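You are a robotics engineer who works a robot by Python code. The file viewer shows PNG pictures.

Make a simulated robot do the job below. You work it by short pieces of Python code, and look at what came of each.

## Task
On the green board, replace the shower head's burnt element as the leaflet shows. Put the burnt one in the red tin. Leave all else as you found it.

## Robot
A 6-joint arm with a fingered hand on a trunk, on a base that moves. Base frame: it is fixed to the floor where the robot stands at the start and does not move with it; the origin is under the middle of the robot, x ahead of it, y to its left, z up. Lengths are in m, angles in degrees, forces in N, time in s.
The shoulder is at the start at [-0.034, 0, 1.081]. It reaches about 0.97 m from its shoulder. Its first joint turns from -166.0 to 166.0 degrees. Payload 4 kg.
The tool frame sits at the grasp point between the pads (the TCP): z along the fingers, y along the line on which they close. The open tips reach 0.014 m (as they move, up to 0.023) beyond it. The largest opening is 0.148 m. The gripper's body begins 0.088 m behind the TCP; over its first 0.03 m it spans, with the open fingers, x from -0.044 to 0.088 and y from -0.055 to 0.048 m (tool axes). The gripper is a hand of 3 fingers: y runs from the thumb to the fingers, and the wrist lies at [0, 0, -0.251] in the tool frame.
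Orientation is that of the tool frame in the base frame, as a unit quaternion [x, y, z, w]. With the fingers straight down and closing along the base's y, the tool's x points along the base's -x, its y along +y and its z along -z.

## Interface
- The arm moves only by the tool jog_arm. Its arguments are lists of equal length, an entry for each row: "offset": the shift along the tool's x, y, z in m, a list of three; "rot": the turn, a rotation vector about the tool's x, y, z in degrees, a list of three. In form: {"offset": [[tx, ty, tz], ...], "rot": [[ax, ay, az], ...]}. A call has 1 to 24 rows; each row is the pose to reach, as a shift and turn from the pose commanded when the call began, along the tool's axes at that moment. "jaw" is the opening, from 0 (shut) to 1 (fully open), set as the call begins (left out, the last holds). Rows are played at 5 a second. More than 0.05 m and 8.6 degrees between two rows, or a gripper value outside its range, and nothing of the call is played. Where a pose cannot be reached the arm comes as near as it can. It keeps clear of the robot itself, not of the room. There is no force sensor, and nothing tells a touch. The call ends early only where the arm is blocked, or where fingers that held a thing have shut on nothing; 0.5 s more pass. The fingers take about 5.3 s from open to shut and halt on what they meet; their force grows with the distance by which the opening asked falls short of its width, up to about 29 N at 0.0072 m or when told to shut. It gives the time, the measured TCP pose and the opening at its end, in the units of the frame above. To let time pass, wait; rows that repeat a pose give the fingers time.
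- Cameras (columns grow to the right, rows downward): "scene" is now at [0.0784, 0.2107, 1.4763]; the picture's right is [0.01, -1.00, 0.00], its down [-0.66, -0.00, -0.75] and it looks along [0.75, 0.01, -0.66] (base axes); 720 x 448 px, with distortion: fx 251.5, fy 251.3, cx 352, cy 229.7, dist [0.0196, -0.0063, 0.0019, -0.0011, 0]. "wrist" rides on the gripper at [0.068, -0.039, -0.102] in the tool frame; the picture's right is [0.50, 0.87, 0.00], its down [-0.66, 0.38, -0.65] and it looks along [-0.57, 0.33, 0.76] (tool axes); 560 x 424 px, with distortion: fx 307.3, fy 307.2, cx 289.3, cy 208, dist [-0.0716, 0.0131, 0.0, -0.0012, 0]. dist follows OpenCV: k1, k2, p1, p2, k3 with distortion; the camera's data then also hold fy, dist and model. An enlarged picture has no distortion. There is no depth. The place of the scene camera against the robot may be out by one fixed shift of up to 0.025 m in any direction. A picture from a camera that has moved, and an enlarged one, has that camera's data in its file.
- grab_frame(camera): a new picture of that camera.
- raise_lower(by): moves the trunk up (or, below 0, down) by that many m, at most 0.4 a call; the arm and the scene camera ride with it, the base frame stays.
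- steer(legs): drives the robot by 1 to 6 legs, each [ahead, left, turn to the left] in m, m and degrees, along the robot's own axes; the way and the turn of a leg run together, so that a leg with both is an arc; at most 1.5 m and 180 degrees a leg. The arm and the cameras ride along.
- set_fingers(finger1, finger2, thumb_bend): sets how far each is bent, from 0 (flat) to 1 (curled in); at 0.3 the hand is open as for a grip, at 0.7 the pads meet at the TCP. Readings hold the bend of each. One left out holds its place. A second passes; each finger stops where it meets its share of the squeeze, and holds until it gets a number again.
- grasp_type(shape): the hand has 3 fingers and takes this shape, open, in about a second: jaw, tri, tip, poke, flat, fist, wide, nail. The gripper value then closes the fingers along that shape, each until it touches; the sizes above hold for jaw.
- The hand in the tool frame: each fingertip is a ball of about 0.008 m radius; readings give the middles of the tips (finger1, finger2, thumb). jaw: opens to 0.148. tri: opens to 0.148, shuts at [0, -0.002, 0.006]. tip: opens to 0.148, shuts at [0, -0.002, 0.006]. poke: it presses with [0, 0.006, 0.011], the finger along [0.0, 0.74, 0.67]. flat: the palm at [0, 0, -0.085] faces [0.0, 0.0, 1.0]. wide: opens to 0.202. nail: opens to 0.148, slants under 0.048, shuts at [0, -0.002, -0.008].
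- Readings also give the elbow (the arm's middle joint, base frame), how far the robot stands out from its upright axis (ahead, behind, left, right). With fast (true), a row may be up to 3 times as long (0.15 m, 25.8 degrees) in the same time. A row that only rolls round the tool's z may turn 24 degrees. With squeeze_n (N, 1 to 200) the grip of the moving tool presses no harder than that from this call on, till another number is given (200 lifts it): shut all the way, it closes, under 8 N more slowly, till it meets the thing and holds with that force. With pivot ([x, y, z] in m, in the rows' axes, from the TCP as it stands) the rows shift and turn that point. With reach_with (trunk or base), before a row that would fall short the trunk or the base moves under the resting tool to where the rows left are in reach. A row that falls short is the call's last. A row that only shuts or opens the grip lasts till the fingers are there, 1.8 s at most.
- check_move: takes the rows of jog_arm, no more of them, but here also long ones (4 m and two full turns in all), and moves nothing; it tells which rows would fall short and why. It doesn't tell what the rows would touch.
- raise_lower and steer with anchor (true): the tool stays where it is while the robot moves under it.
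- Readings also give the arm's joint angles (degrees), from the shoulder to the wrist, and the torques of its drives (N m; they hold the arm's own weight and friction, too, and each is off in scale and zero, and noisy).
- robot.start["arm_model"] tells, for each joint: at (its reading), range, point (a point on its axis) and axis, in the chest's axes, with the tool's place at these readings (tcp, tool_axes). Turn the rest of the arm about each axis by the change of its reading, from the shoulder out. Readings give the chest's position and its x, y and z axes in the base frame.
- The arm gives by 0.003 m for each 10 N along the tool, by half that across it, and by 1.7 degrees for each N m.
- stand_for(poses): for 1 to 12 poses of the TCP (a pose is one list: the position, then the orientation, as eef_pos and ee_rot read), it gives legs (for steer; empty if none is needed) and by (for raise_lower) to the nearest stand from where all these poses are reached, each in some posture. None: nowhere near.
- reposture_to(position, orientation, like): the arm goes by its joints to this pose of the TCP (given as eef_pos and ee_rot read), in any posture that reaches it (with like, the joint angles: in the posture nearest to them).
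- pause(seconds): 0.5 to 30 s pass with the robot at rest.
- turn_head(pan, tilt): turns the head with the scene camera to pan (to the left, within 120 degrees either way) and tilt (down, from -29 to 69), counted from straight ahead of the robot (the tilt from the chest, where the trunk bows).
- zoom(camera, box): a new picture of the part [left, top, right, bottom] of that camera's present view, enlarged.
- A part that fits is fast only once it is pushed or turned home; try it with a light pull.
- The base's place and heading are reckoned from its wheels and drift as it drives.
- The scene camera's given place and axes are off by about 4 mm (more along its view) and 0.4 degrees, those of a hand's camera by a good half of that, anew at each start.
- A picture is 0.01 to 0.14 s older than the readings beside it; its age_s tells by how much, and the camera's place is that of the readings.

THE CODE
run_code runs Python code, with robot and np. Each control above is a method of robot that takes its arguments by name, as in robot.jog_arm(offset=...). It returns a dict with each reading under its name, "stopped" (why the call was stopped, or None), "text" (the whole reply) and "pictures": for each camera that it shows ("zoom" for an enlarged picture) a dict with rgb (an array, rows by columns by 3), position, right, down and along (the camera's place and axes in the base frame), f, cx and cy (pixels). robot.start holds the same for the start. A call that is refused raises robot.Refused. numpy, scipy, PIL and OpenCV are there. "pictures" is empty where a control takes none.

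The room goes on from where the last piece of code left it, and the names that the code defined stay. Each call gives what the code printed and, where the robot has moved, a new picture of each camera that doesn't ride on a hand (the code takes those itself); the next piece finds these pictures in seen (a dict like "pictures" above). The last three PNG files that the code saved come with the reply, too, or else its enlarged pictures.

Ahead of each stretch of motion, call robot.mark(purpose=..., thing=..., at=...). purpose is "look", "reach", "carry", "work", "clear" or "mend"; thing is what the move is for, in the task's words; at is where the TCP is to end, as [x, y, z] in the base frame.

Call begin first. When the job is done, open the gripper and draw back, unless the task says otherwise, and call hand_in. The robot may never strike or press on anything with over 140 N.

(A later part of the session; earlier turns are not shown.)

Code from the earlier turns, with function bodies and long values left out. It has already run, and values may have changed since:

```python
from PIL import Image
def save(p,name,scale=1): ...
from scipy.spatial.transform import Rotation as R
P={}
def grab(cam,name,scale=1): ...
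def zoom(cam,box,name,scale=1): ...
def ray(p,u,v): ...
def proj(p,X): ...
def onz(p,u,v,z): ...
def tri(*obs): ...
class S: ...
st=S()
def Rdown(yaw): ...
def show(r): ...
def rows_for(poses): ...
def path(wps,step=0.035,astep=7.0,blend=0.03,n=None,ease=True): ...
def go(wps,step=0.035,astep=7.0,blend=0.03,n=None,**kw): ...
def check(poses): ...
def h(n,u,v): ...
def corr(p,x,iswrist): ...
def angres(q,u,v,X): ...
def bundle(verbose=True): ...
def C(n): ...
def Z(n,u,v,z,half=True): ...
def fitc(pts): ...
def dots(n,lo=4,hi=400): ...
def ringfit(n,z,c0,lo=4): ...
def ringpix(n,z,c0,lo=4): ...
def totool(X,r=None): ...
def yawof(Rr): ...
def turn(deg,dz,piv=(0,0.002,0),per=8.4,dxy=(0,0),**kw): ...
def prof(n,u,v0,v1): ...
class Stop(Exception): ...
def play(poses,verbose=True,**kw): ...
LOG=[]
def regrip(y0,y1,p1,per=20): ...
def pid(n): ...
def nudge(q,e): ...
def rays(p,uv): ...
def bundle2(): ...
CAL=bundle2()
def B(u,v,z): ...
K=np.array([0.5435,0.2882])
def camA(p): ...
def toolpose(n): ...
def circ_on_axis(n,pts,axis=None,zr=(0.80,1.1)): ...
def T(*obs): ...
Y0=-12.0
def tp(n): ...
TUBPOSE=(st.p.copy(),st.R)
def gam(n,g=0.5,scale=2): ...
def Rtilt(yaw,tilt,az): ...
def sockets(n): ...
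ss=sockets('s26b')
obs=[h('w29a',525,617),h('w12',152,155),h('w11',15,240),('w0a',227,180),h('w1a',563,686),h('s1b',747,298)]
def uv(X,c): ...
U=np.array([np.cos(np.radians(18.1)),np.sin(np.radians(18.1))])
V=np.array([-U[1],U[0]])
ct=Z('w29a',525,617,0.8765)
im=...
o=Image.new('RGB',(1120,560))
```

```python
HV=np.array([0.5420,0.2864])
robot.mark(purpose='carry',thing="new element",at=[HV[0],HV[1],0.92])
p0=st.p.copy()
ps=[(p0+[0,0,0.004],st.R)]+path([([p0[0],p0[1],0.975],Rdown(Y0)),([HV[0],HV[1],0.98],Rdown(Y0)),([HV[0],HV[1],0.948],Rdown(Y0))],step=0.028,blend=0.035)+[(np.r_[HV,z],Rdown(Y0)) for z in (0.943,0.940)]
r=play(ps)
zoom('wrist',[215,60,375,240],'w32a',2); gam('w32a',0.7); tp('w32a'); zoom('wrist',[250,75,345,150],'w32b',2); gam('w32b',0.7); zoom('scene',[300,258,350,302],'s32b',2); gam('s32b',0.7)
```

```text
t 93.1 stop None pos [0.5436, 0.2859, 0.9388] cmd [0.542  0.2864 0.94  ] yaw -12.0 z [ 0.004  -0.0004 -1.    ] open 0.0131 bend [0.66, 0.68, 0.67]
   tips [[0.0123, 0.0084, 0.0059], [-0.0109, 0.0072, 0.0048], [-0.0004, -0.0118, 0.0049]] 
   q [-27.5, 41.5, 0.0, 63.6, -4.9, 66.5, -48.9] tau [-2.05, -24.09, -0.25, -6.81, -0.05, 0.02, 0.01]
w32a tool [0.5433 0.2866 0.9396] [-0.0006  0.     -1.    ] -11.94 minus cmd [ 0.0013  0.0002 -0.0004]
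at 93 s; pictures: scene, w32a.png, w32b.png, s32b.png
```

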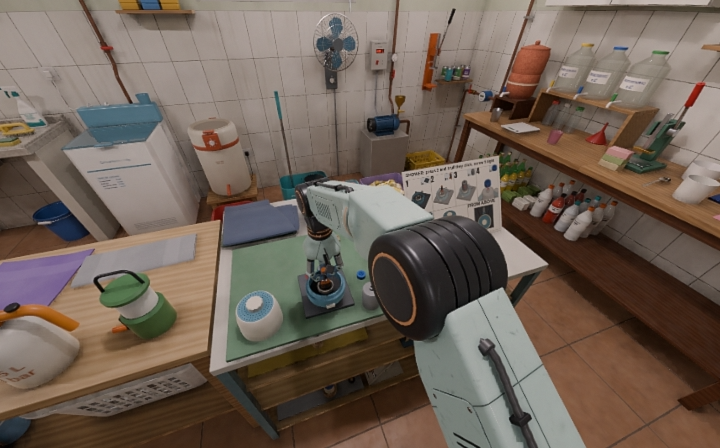

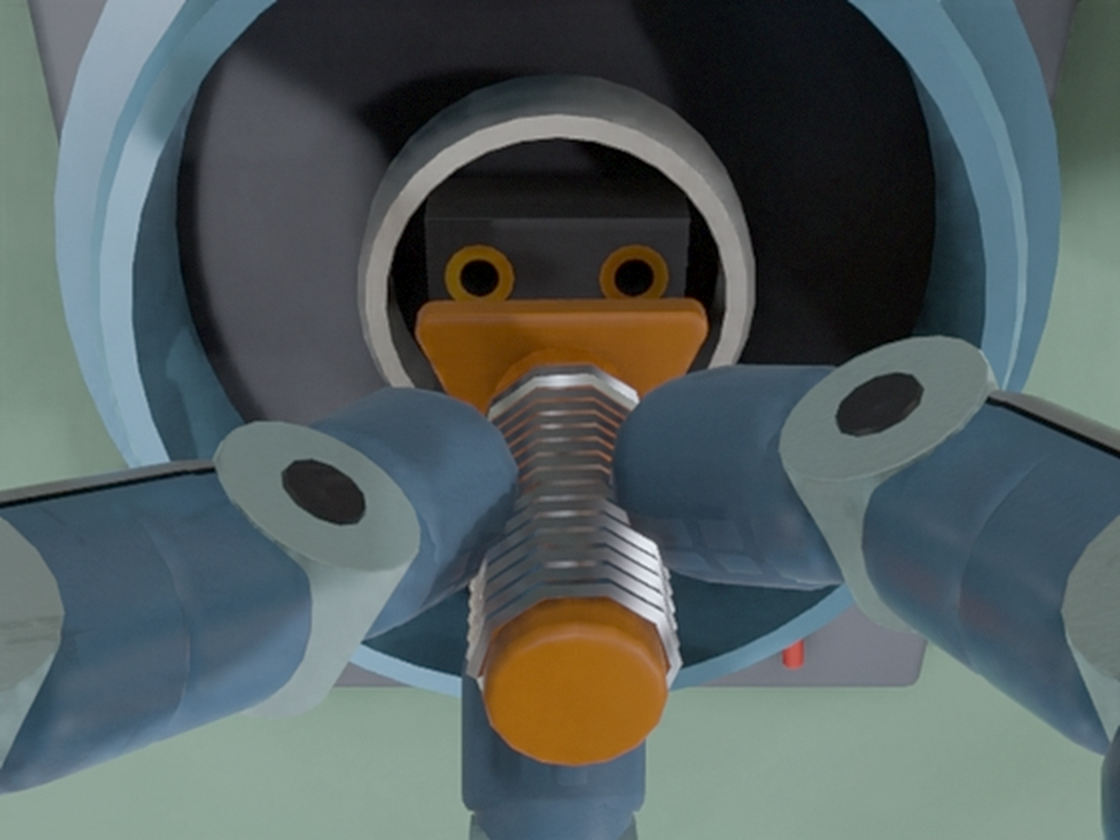

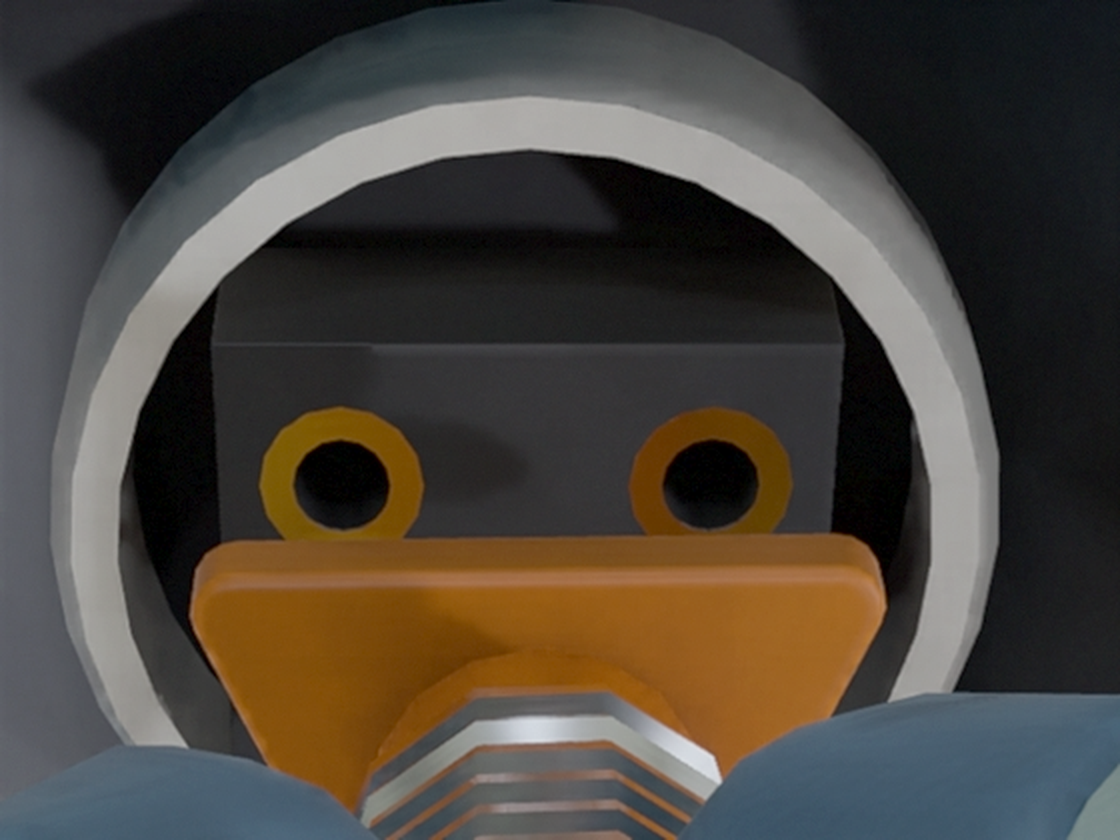

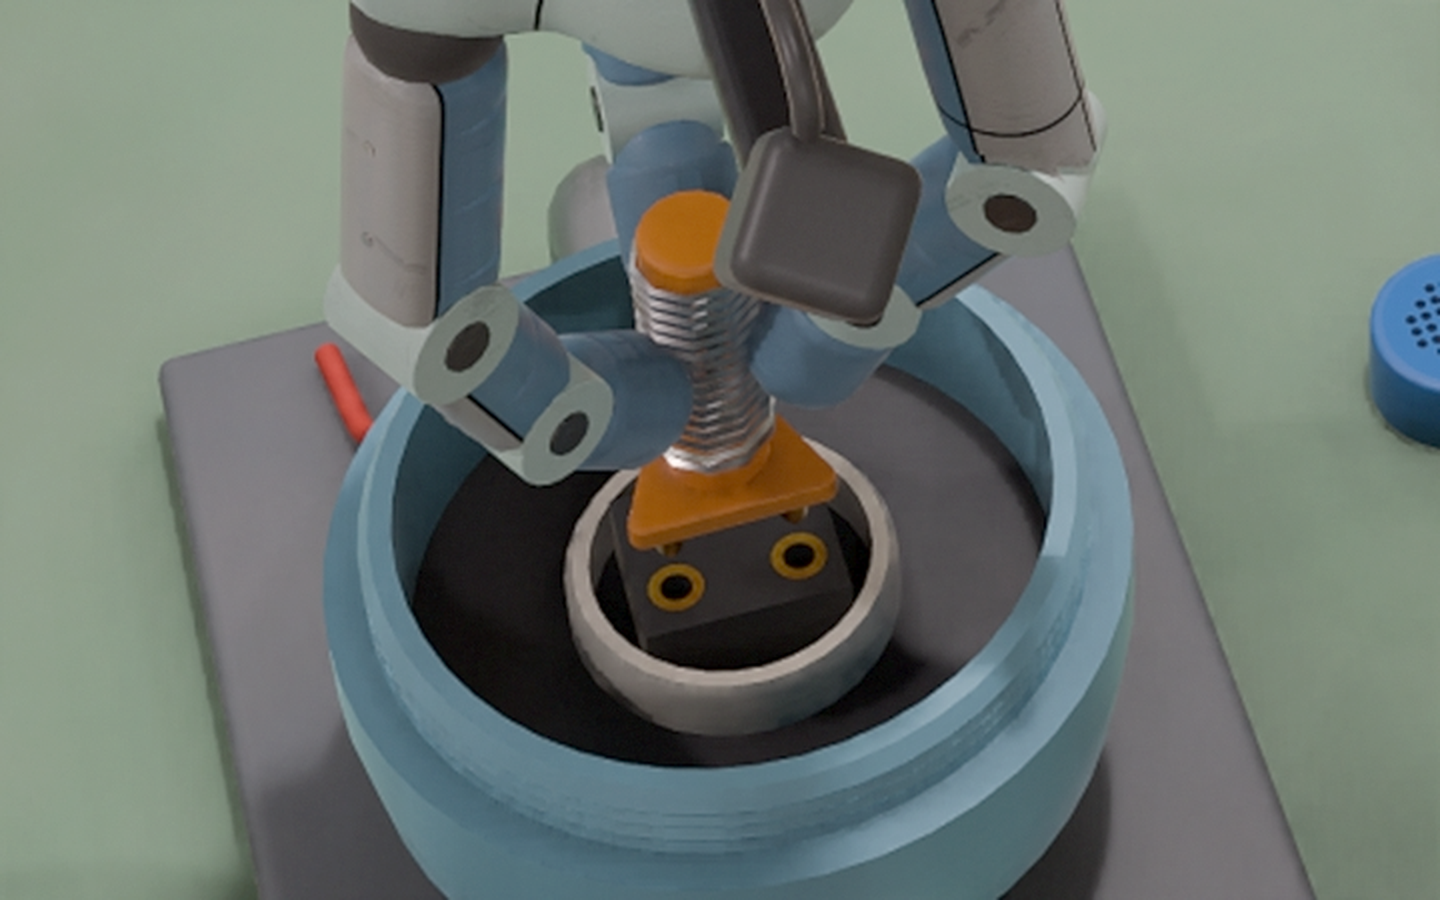

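```python
def zfor(n,a,b,W):
    c=C(n)['position'][2]; w=np.linalg.norm(Z(n,*a,c-0.15)-Z(n,*b,c-0.15)); return c-0.15*W/w
def mid(n,a,b,z): return (Z(n,*a,z)+Z(n,*b,z))/2
def ang(n,a,b,z): d=Z(n,*b,z)-Z(n,*a,z); return np.degrees(np.arctan2(-d[0],d[1]))
Wb=np.linalg.norm(Z('w24b',355,233,.8825)-Z('w24b',722,233,.8825)); Wf=np.linalg.norm(Z('w24b',356,285,.8853)-Z('w24b',721,285,.8853))
bo=mid('w24b',(355,233),(722,233),.8825); fo=mid('w24b',(400,262),(678,262),.8853)
print(Wb,Wf,'seated flange edge rel block edge',uv(fo,bo), 'top',uv(Z('w24b',537,664,.8853+.049),bo))
zb=zfor('w32b',(213,344),(844,344),Wb); zf=zfor('w32b',(191,610),(887,604),Wf); print(zb,zf)
b=mid('w32b',(213,344),(844,344),zb)
for z in (zf-.001,zf,zf+.001):
    f=mid('w32b',(290,587),(790,583),z); f2=mid('w32b',(191,610),(887,604),z)
    print(z,uv(f,b),uv(f2,b),'top',uv(Z('w32a',575,695,z+.049),b))
print('sock',uv(Z('w32b',342,484,zb),b),uv(Z('w32b',711,484,zb),b))
print(ang('w32b',(342,484),(711,484),zb),ang('w32b',(240,541),(835,533),zf))
z0=zfor('w30a',(403,315),(694,315),Wf); print('in holder',z0,uv(Z('w30a',551,683,z0+.049),Z('w30a',548.5,299,z0)))
for z in (0.890,0.892,0.894): print(z,uv(Z('s32b',670,548,z),Z('s32b',676,587,.8825)),uv(Z('s32b',795,514,z),Z('s32b',798,555,.8825)))
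```

```text
0.030094349130137355 0.029930189347503574 seated flange edge rel block edge [0.0014 0.    ] top [ 0.0115 -0.0001]
0.884381518910924 0.9071276174600712
0.9061276174600712 [0.0017 0.0002] [0.0027 0.0002] top [0.0102 0.0005]
0.9071276174600712 [0.0012 0.0002] [0.0023 0.0002] top [0.0094 0.0004]
0.9081276174600712 [0.0007 0.0002] [0.0018 0.0001] top [0.0085 0.0004]
sock [ 0.007  -0.0091] [0.007 0.009]
18.07476507586246 18.895428096839343
in holder 0.8305438108352836 [ 0.0096 -0.0001]
0.89 [0.0013 0.    ] [ 0.0015 -0.0004]
0.892 [-0.0003  0.0002] [-0.     -0.0001]
0.894 [-0.0018  0.0004] [-0.0015  0.0001]
at 93 s; pictures: none, as the robot has not moved
```

```python
robot.mark(purpose='work',thing="new element",at=[HV[0],HV[1],0.92])
HV=HV+np.array([0.0002,-0.0001]); RE=Rdown(Y0-0.8)
r=play([(np.r_[HV,z],RE) for z in (0.936,0.933,0.9305,0.9285,0.9265,0.9245)])
tp('w32b'); zoom('wrist',[250,75,345,150],'w33b',2); gam('w33b',0.7); zoom('scene',[300,258,350,302],'s33b',2); gam('s33b',0.7); tp('w33b')
```

```text
t 94.8 stop None pos [0.5418, 0.2858, 0.923] cmd [0.5422 0.2863 0.9245] yaw -12.6 z [ 0.0038 -0.0024 -1.    ] open 0.0132 bend [0.66, 0.68, 0.67]
   tips [[0.0131, 0.0079, 0.0042], [-0.0109, 0.0072, 0.0048], [-0.0004, -0.0118, 0.0049]] 
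   q [-27.4, 42.3, 0.0, 64.5, -4.9, 64.6, -48.4] tau [-1.86, -24.42, -0.12, -6.41, 0.0, 0.05, -0.02]
w32b tool [0.5433 0.2866 0.9396] [-0.0006  0.     -1.    ] -11.94 minus cmd [0.0011 0.0003 0.0151]
w33b tool [0.5419 0.2853 0.924 ] [ 0.0008 -0.0011 -1.    ] -12.46 minus cmd [-0.0003 -0.001  -0.0005]
at 95 s; pictures: scene, w33b.png, s33b.png
```

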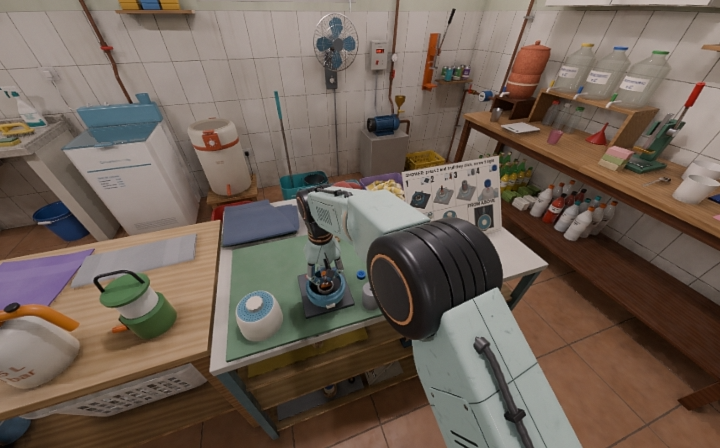

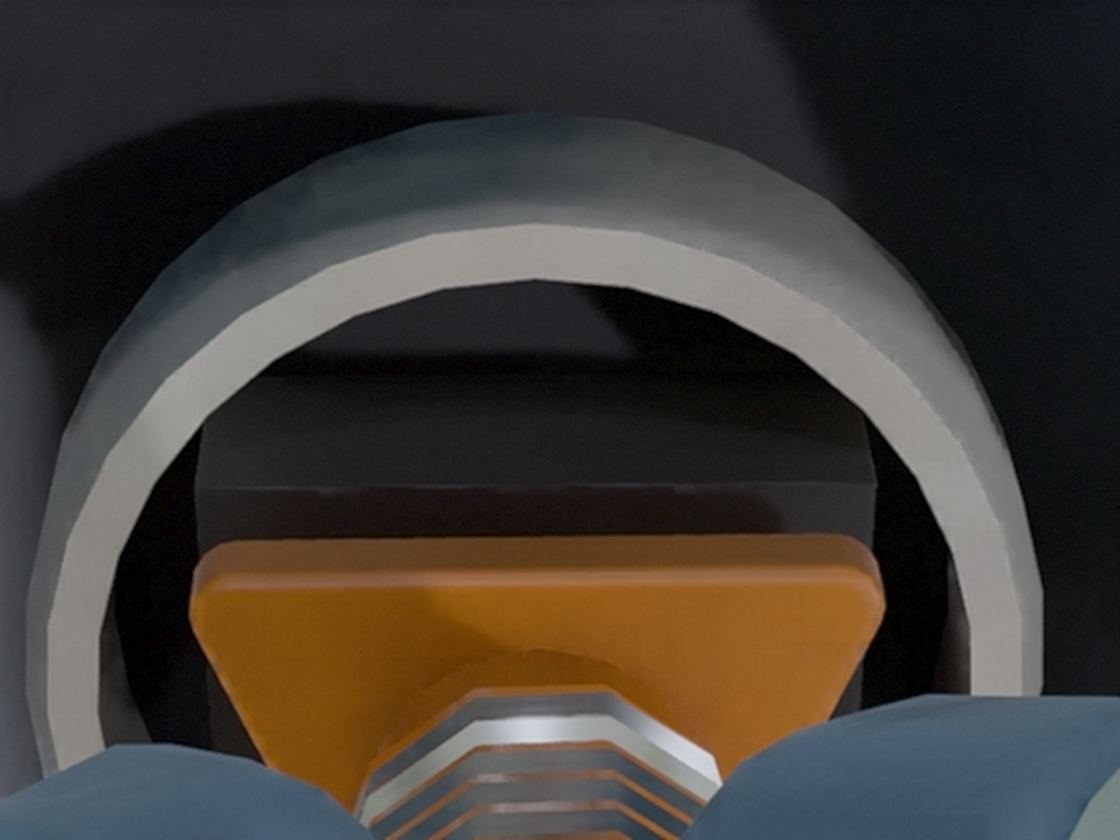

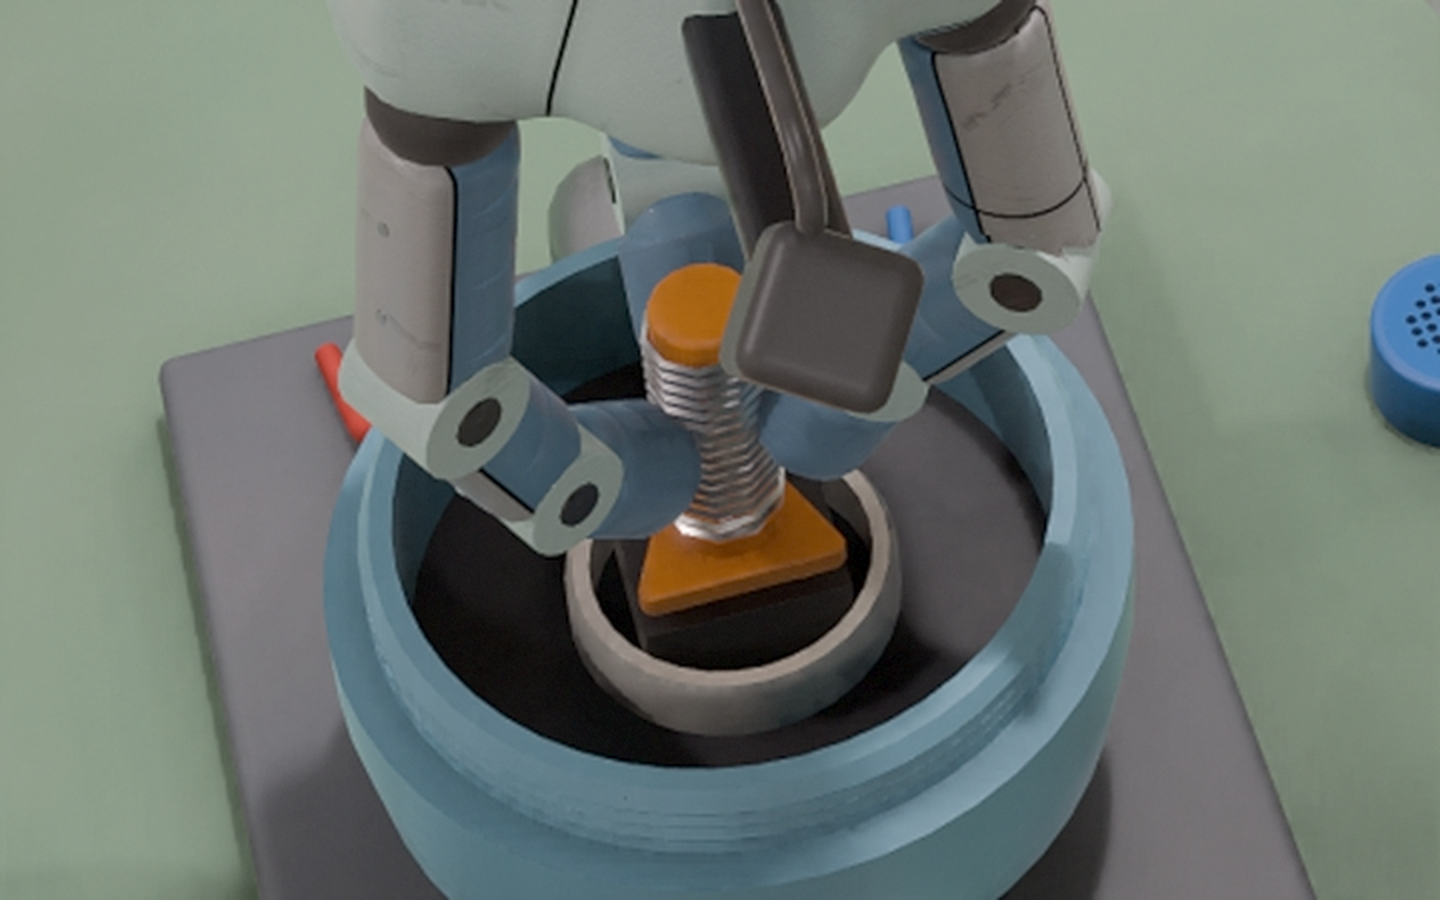

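```python
r=play([(np.r_[HV,z],RE) for z in (0.9225,0.9205,0.9185,0.9165,0.9145,0.913)])
zoom('wrist',[250,75,345,150],'w34b',2); gam('w34b',0.7); zoom('scene',[303,265,353,310],'s34b',2); gam('s34b',0.7); tp('w34b')
```

```text
t 96.5 stop None pos [0.5428, 0.285, 0.9196] cmd [0.5422 0.2863 0.913 ] yaw -12.5 z [ 0.0086  0.0051 -0.9999] open 0.0146 bend [0.67, 0.68, 0.67]
   tips [[0.0131, 0.0079, 0.0042], [-0.0109, 0.0072, 0.0048], [-0.0004, -0.0118, 0.0049]] 
   q [-27.3, 42.6, 0.0, 64.9, -4.9, 63.8, -48.4] tau [-2.04, -16.16, -0.21, -1.57, 0.22, 0.72, 0.0]
w34b tool [0.5442 0.2863 0.9196] [ 0.0052  0.0018 -1.    ] -12.44 minus cmd [0.002  0.     0.0066]
at 96 s; pictures: scene, w34b.png, s34b.png
```

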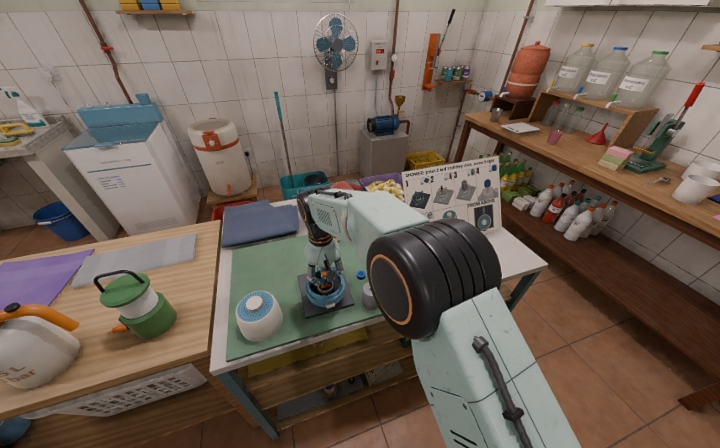

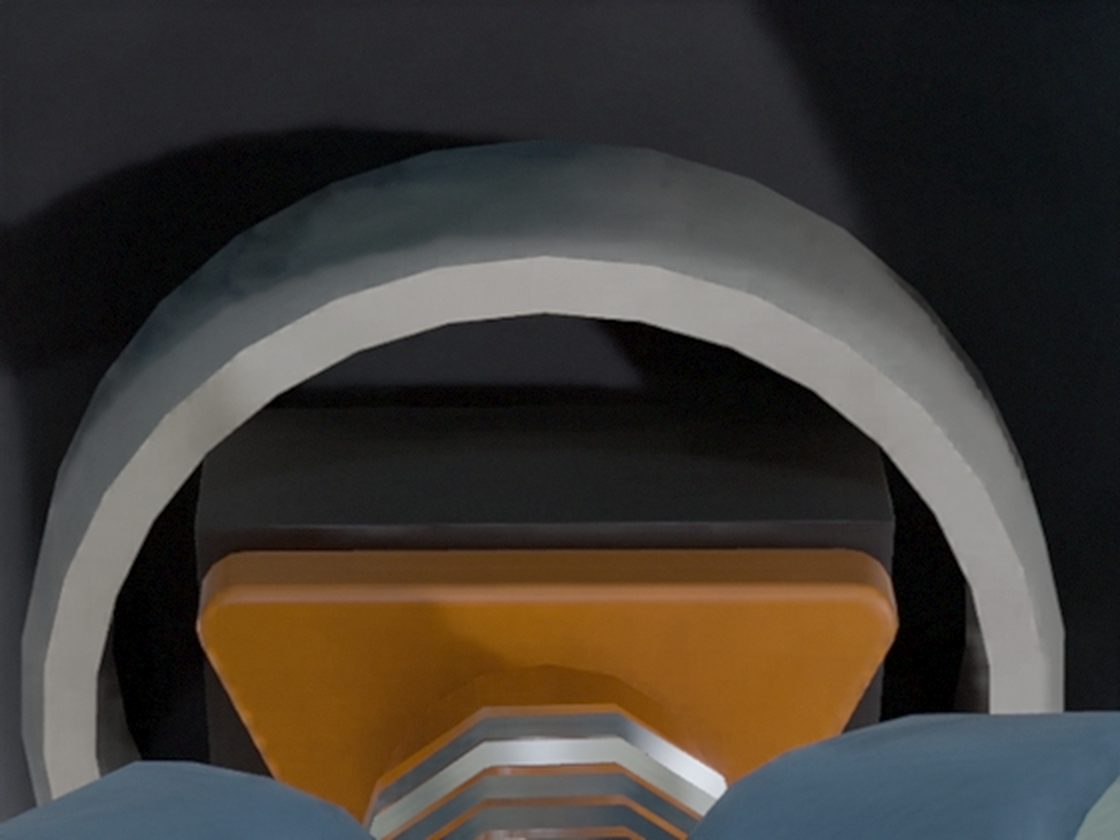

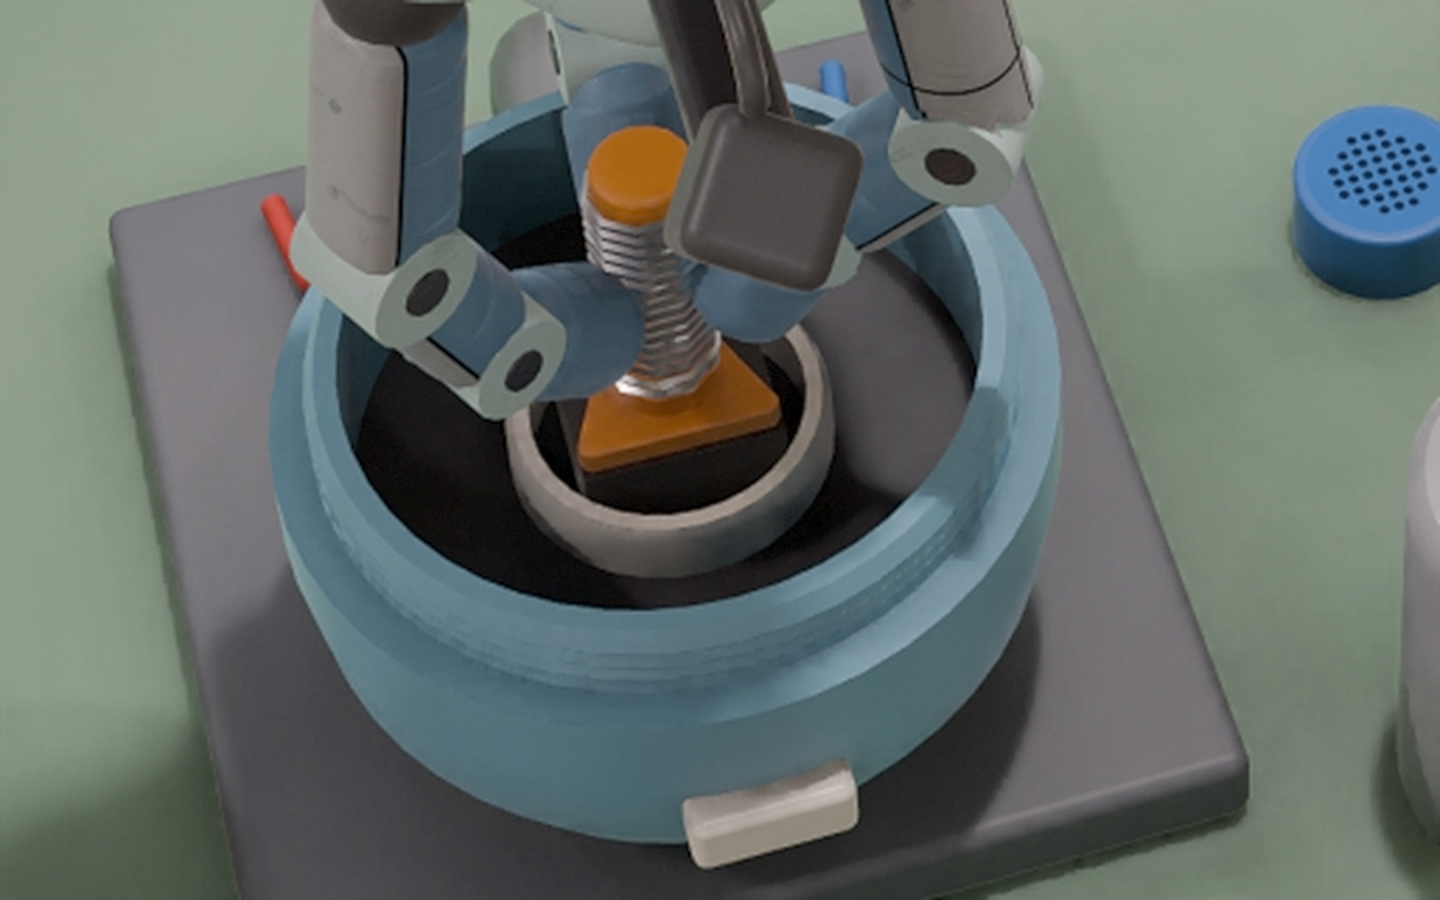

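```python
r=play([(np.r_[HV,z],RE) for z in (0.917,0.920,0.9217)])
zoom('wrist',[250,75,345,150],'w35b',2); gam('w35b',0.7); zoom('scene',[303,265,353,310],'s35b',2); gam('s35b',0.7); tp('w35b')
```

```text
t 97.6 stop None pos [0.5419, 0.2856, 0.9203] cmd [0.5422 0.2863 0.9217] yaw -12.5 z [ 0.0018 -0.0022 -1.    ] open 0.0144 bend [0.67, 0.68, 0.67]
   tips [[0.0131, 0.0079, 0.0042], [-0.012, 0.0078, 0.0055], [-0.0004, -0.0118, 0.0049]] 
   q [-27.3, 42.5, 0.0, 64.8, -4.9, 64.2, -48.4] tau [-2.48, -25.73, -0.22, -6.76, 0.14, 0.86, 0.01]
w35b tool [0.5431 0.2864 0.9194] [ 0.0022 -0.0017 -1.    ] -12.45 minus cmd [ 0.0009  0.0001 -0.0023]
at 98 s; pictures: scene, w35b.png, s35b.png
```

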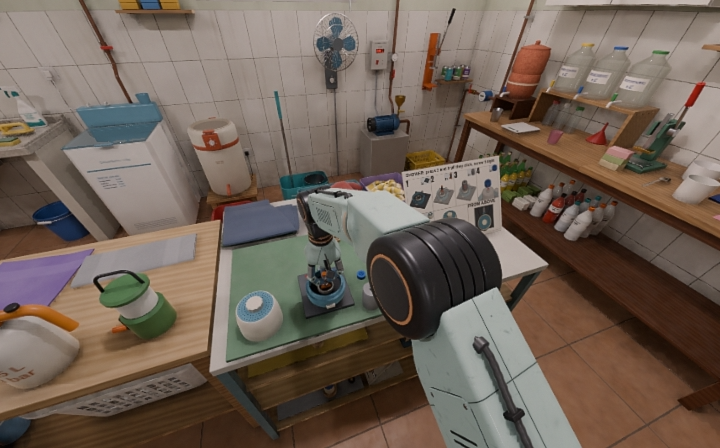

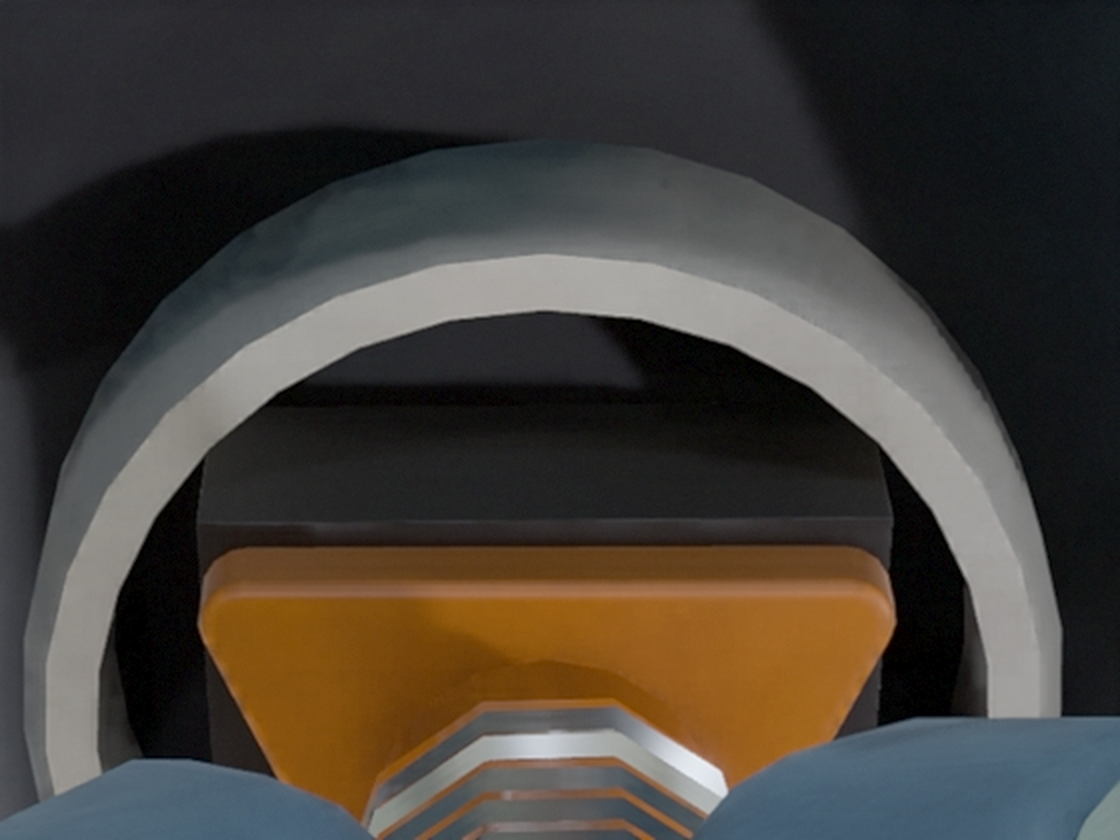

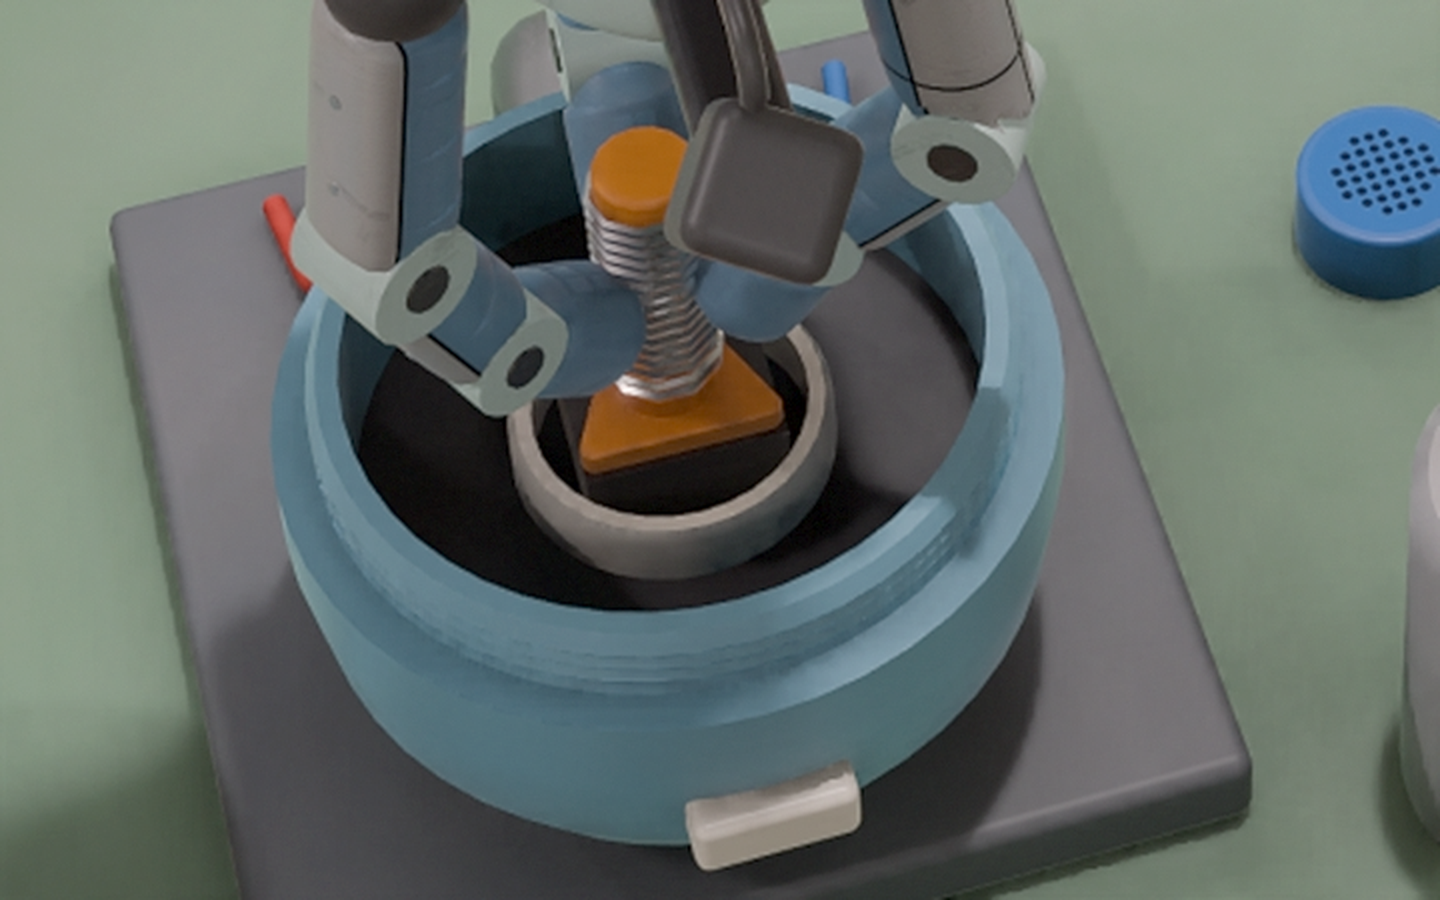

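```python
AM=robot.start['arm_model']
def fk(r):
    q=np.array(r['joint angles']); Rc=np.array(r['chest axes']).T; pc=np.array(r['chest position'])
    Rt=np.eye(3); t=np.zeros(3); ax=[];pt=[]
    for i in range(7):
        a=Rt@np.array(AM['axis'][i]); p=Rt@np.array(AM['point'][i])+t; ax.append(Rc@a); pt.append(Rc@p+pc)
        if np.linalg.norm(a)>0.5:
            Ri=R.from_rotvec(a/np.linalg.norm(a)*np.radians(q[i]-AM['at'][i])).as_matrix(); Rt=Ri@Rt; t=Ri@(t-p)+p
    return Rc@(Rt@np.array(AM['tcp'])+t)+pc,np.array(ax),np.array(pt)
def force(r,r0,below=0.0):
    tcp,ax,pt=fk(r); c=tcp-[0,0,below]; J=np.array([np.cross(a,c-p) for a,p in zip(ax,pt)])
    d=np.array(r['joint torques'])-np.array(r0['joint torques']); w=1/np.array([.15,.3,9,.2,.05,.08,9])
    return np.linalg.lstsq(J*w[:,None],d*w,rcond=None)[0].round(1)   # force of the hand on the thing
for k in (-2,-1): print(LOG[k][0],fk(LOG[k][2])[0],force(LOG[k][2],LOG[-3][2],0.01))
```

```text
[0.5422 0.2863 0.913 ] [0.5432 0.2854 0.9198] [ -2.7  -0.2 -12. ]
[0.5422 0.2863 0.9217] [0.5434 0.2854 0.9206] [-2.9 -0.8  3.5]
at 98 s; pictures: none, as the robot has not moved
```

```python
R0=LOG[-3][2]
r=play([(np.array([0.5432,0.2865,0.9221]),RE)])
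print(force(r,R0,0.01))
zoom('wrist',[250,75,345,150],'w36b',2); gam('w36b',0.7); tp('w36b')
```

```text
t 98.3 stop None pos [0.5422, 0.2856, 0.9204] cmd [0.5432 0.2865 0.9221] yaw -12.5 z [ 0.002  -0.0002 -1.    ] open 0.0141 bend [0.67, 0.68, 0.67]
   tips [[0.0131, 0.0079, 0.0042], [-0.0114, 0.0067, 0.005], [-0.0004, -0.0118, 0.0049]] 
   q [-27.3, 42.6, 0.0, 64.6, -4.9, 64.4, -48.4] tau [-2.31, -27.37, -0.2, -7.54, 0.06, 0.18, -0.03]
[-0.7  0.   4.6]
w36b tool [0.5434 0.2864 0.9195] [ 0.0011 -0.002  -1.    ] -12.46 minus cmd [ 0.0002 -0.0001 -0.0026]
at 98 s; pictures: scene, w36b.png
```

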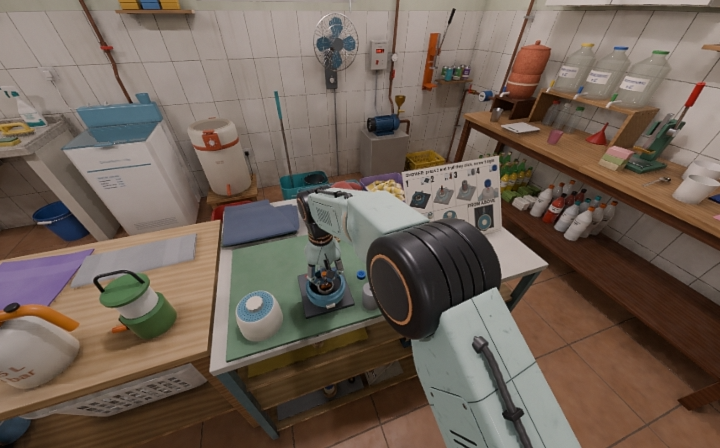

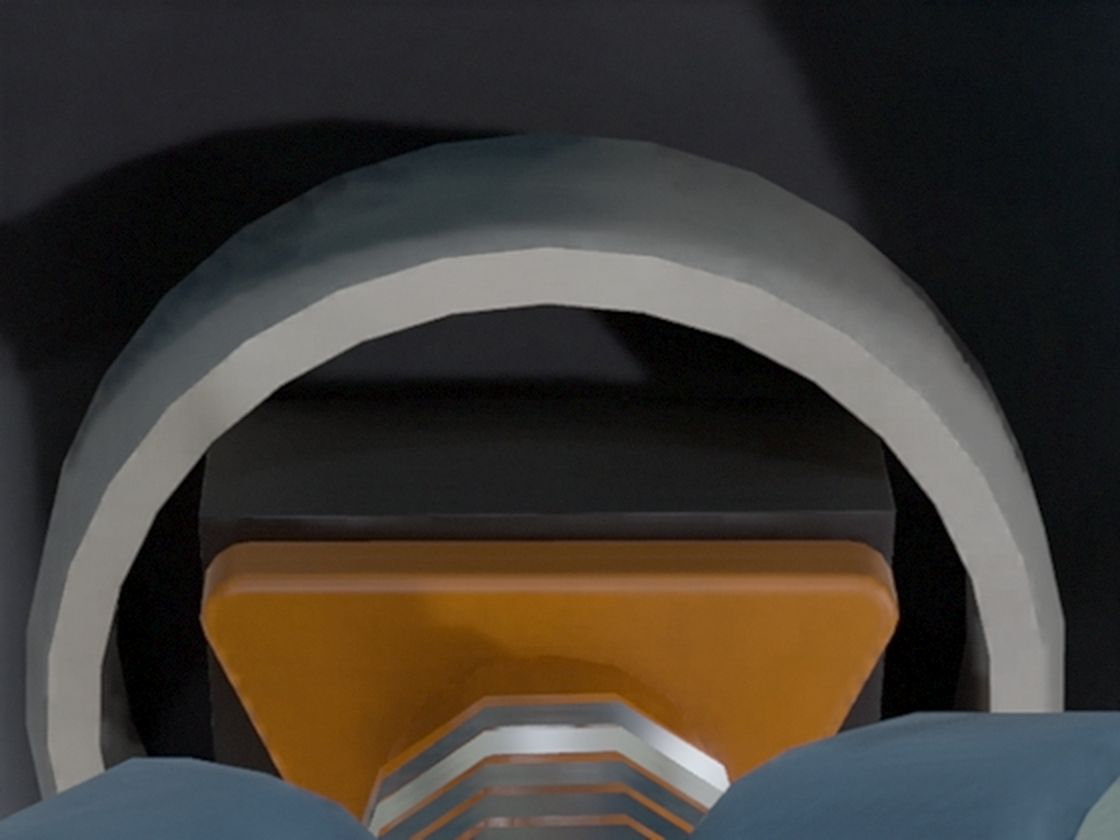

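```python
robot.mark(purpose='clear',thing="new element",at=[HV[0],HV[1],0.97])
r=play([(st.p-[0,0,0.0015],st.R)]*4,jaw=0.27)
assert r['opening']>0.03
tq=TUBPOSE[0]+[0.001,0.0,0.0]
robot.mark(purpose='reach',thing="grey tube (part 3)",at=list(tq))
ps=path([([st.p[0],st.p[1],0.98],Rdown(Y0)),([tq[0],tq[1],0.965],Rdown(Y0)),([tq[0],tq[1],0.89],Rdown(Y0))],step=0.03,blend=0.025)+[(tq+[0,0,0.006],Rdown(Y0)),(tq,Rdown(Y0))]
r=play(ps,jaw=0.48)
zoom('wrist',[170,45,430,255],'w37a',2); tp('w37a'); zoom('scene',[290,240,400,330],'s37a',2); zoom('scene',[303,265,353,310],'s37b',2)
```

```text
t 99.5 stop None pos [0.5436, 0.2866, 0.9213] cmd [0.5432 0.2865 0.9206] yaw -12.5 z [ 0.0018 -0.0022 -1.    ] open 0.0421 bend [0.59, 0.6, 0.58]
   tips [[0.0238, 0.0132, 0.0057], [-0.0241, 0.0139, 0.0056], [0.0002, -0.0287, 0.0062]] 
   q [-27.4, 42.7, 0.0, 64.3, -4.9, 64.5, -48.3] tau [-1.82, -23.78, -0.23, -6.53, -0.01, 0.03, -0.04]
t 102.4 stop None pos [0.5327, 0.1512, 0.8729] cmd [0.5303 0.1519 0.8718] yaw -12.1 z [ 0.0038 -0.0024 -1.    ] open 0.0712 bend [0.51, 0.51, 0.5]
   tips [[0.0369, 0.0214, 0.006], [-0.0377, 0.0219, 0.0059], [0.0002, -0.0428, 0.0066]] 
   q [-15.4, 36.4, 0.0, 84.3, -3.4, 50.0, -60.6] tau [-1.48, -22.62, -0.23, -5.61, 0.01, 0.0, 0.02]
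w37a tool [0.531  0.1509 0.8727] [ 0.0019  0.0007 -1.    ] -11.98 minus cmd [ 0.0007 -0.001   0.0009]
at 102 s; pictures: scene, w37a.png, s37a.png, s37b.png
```

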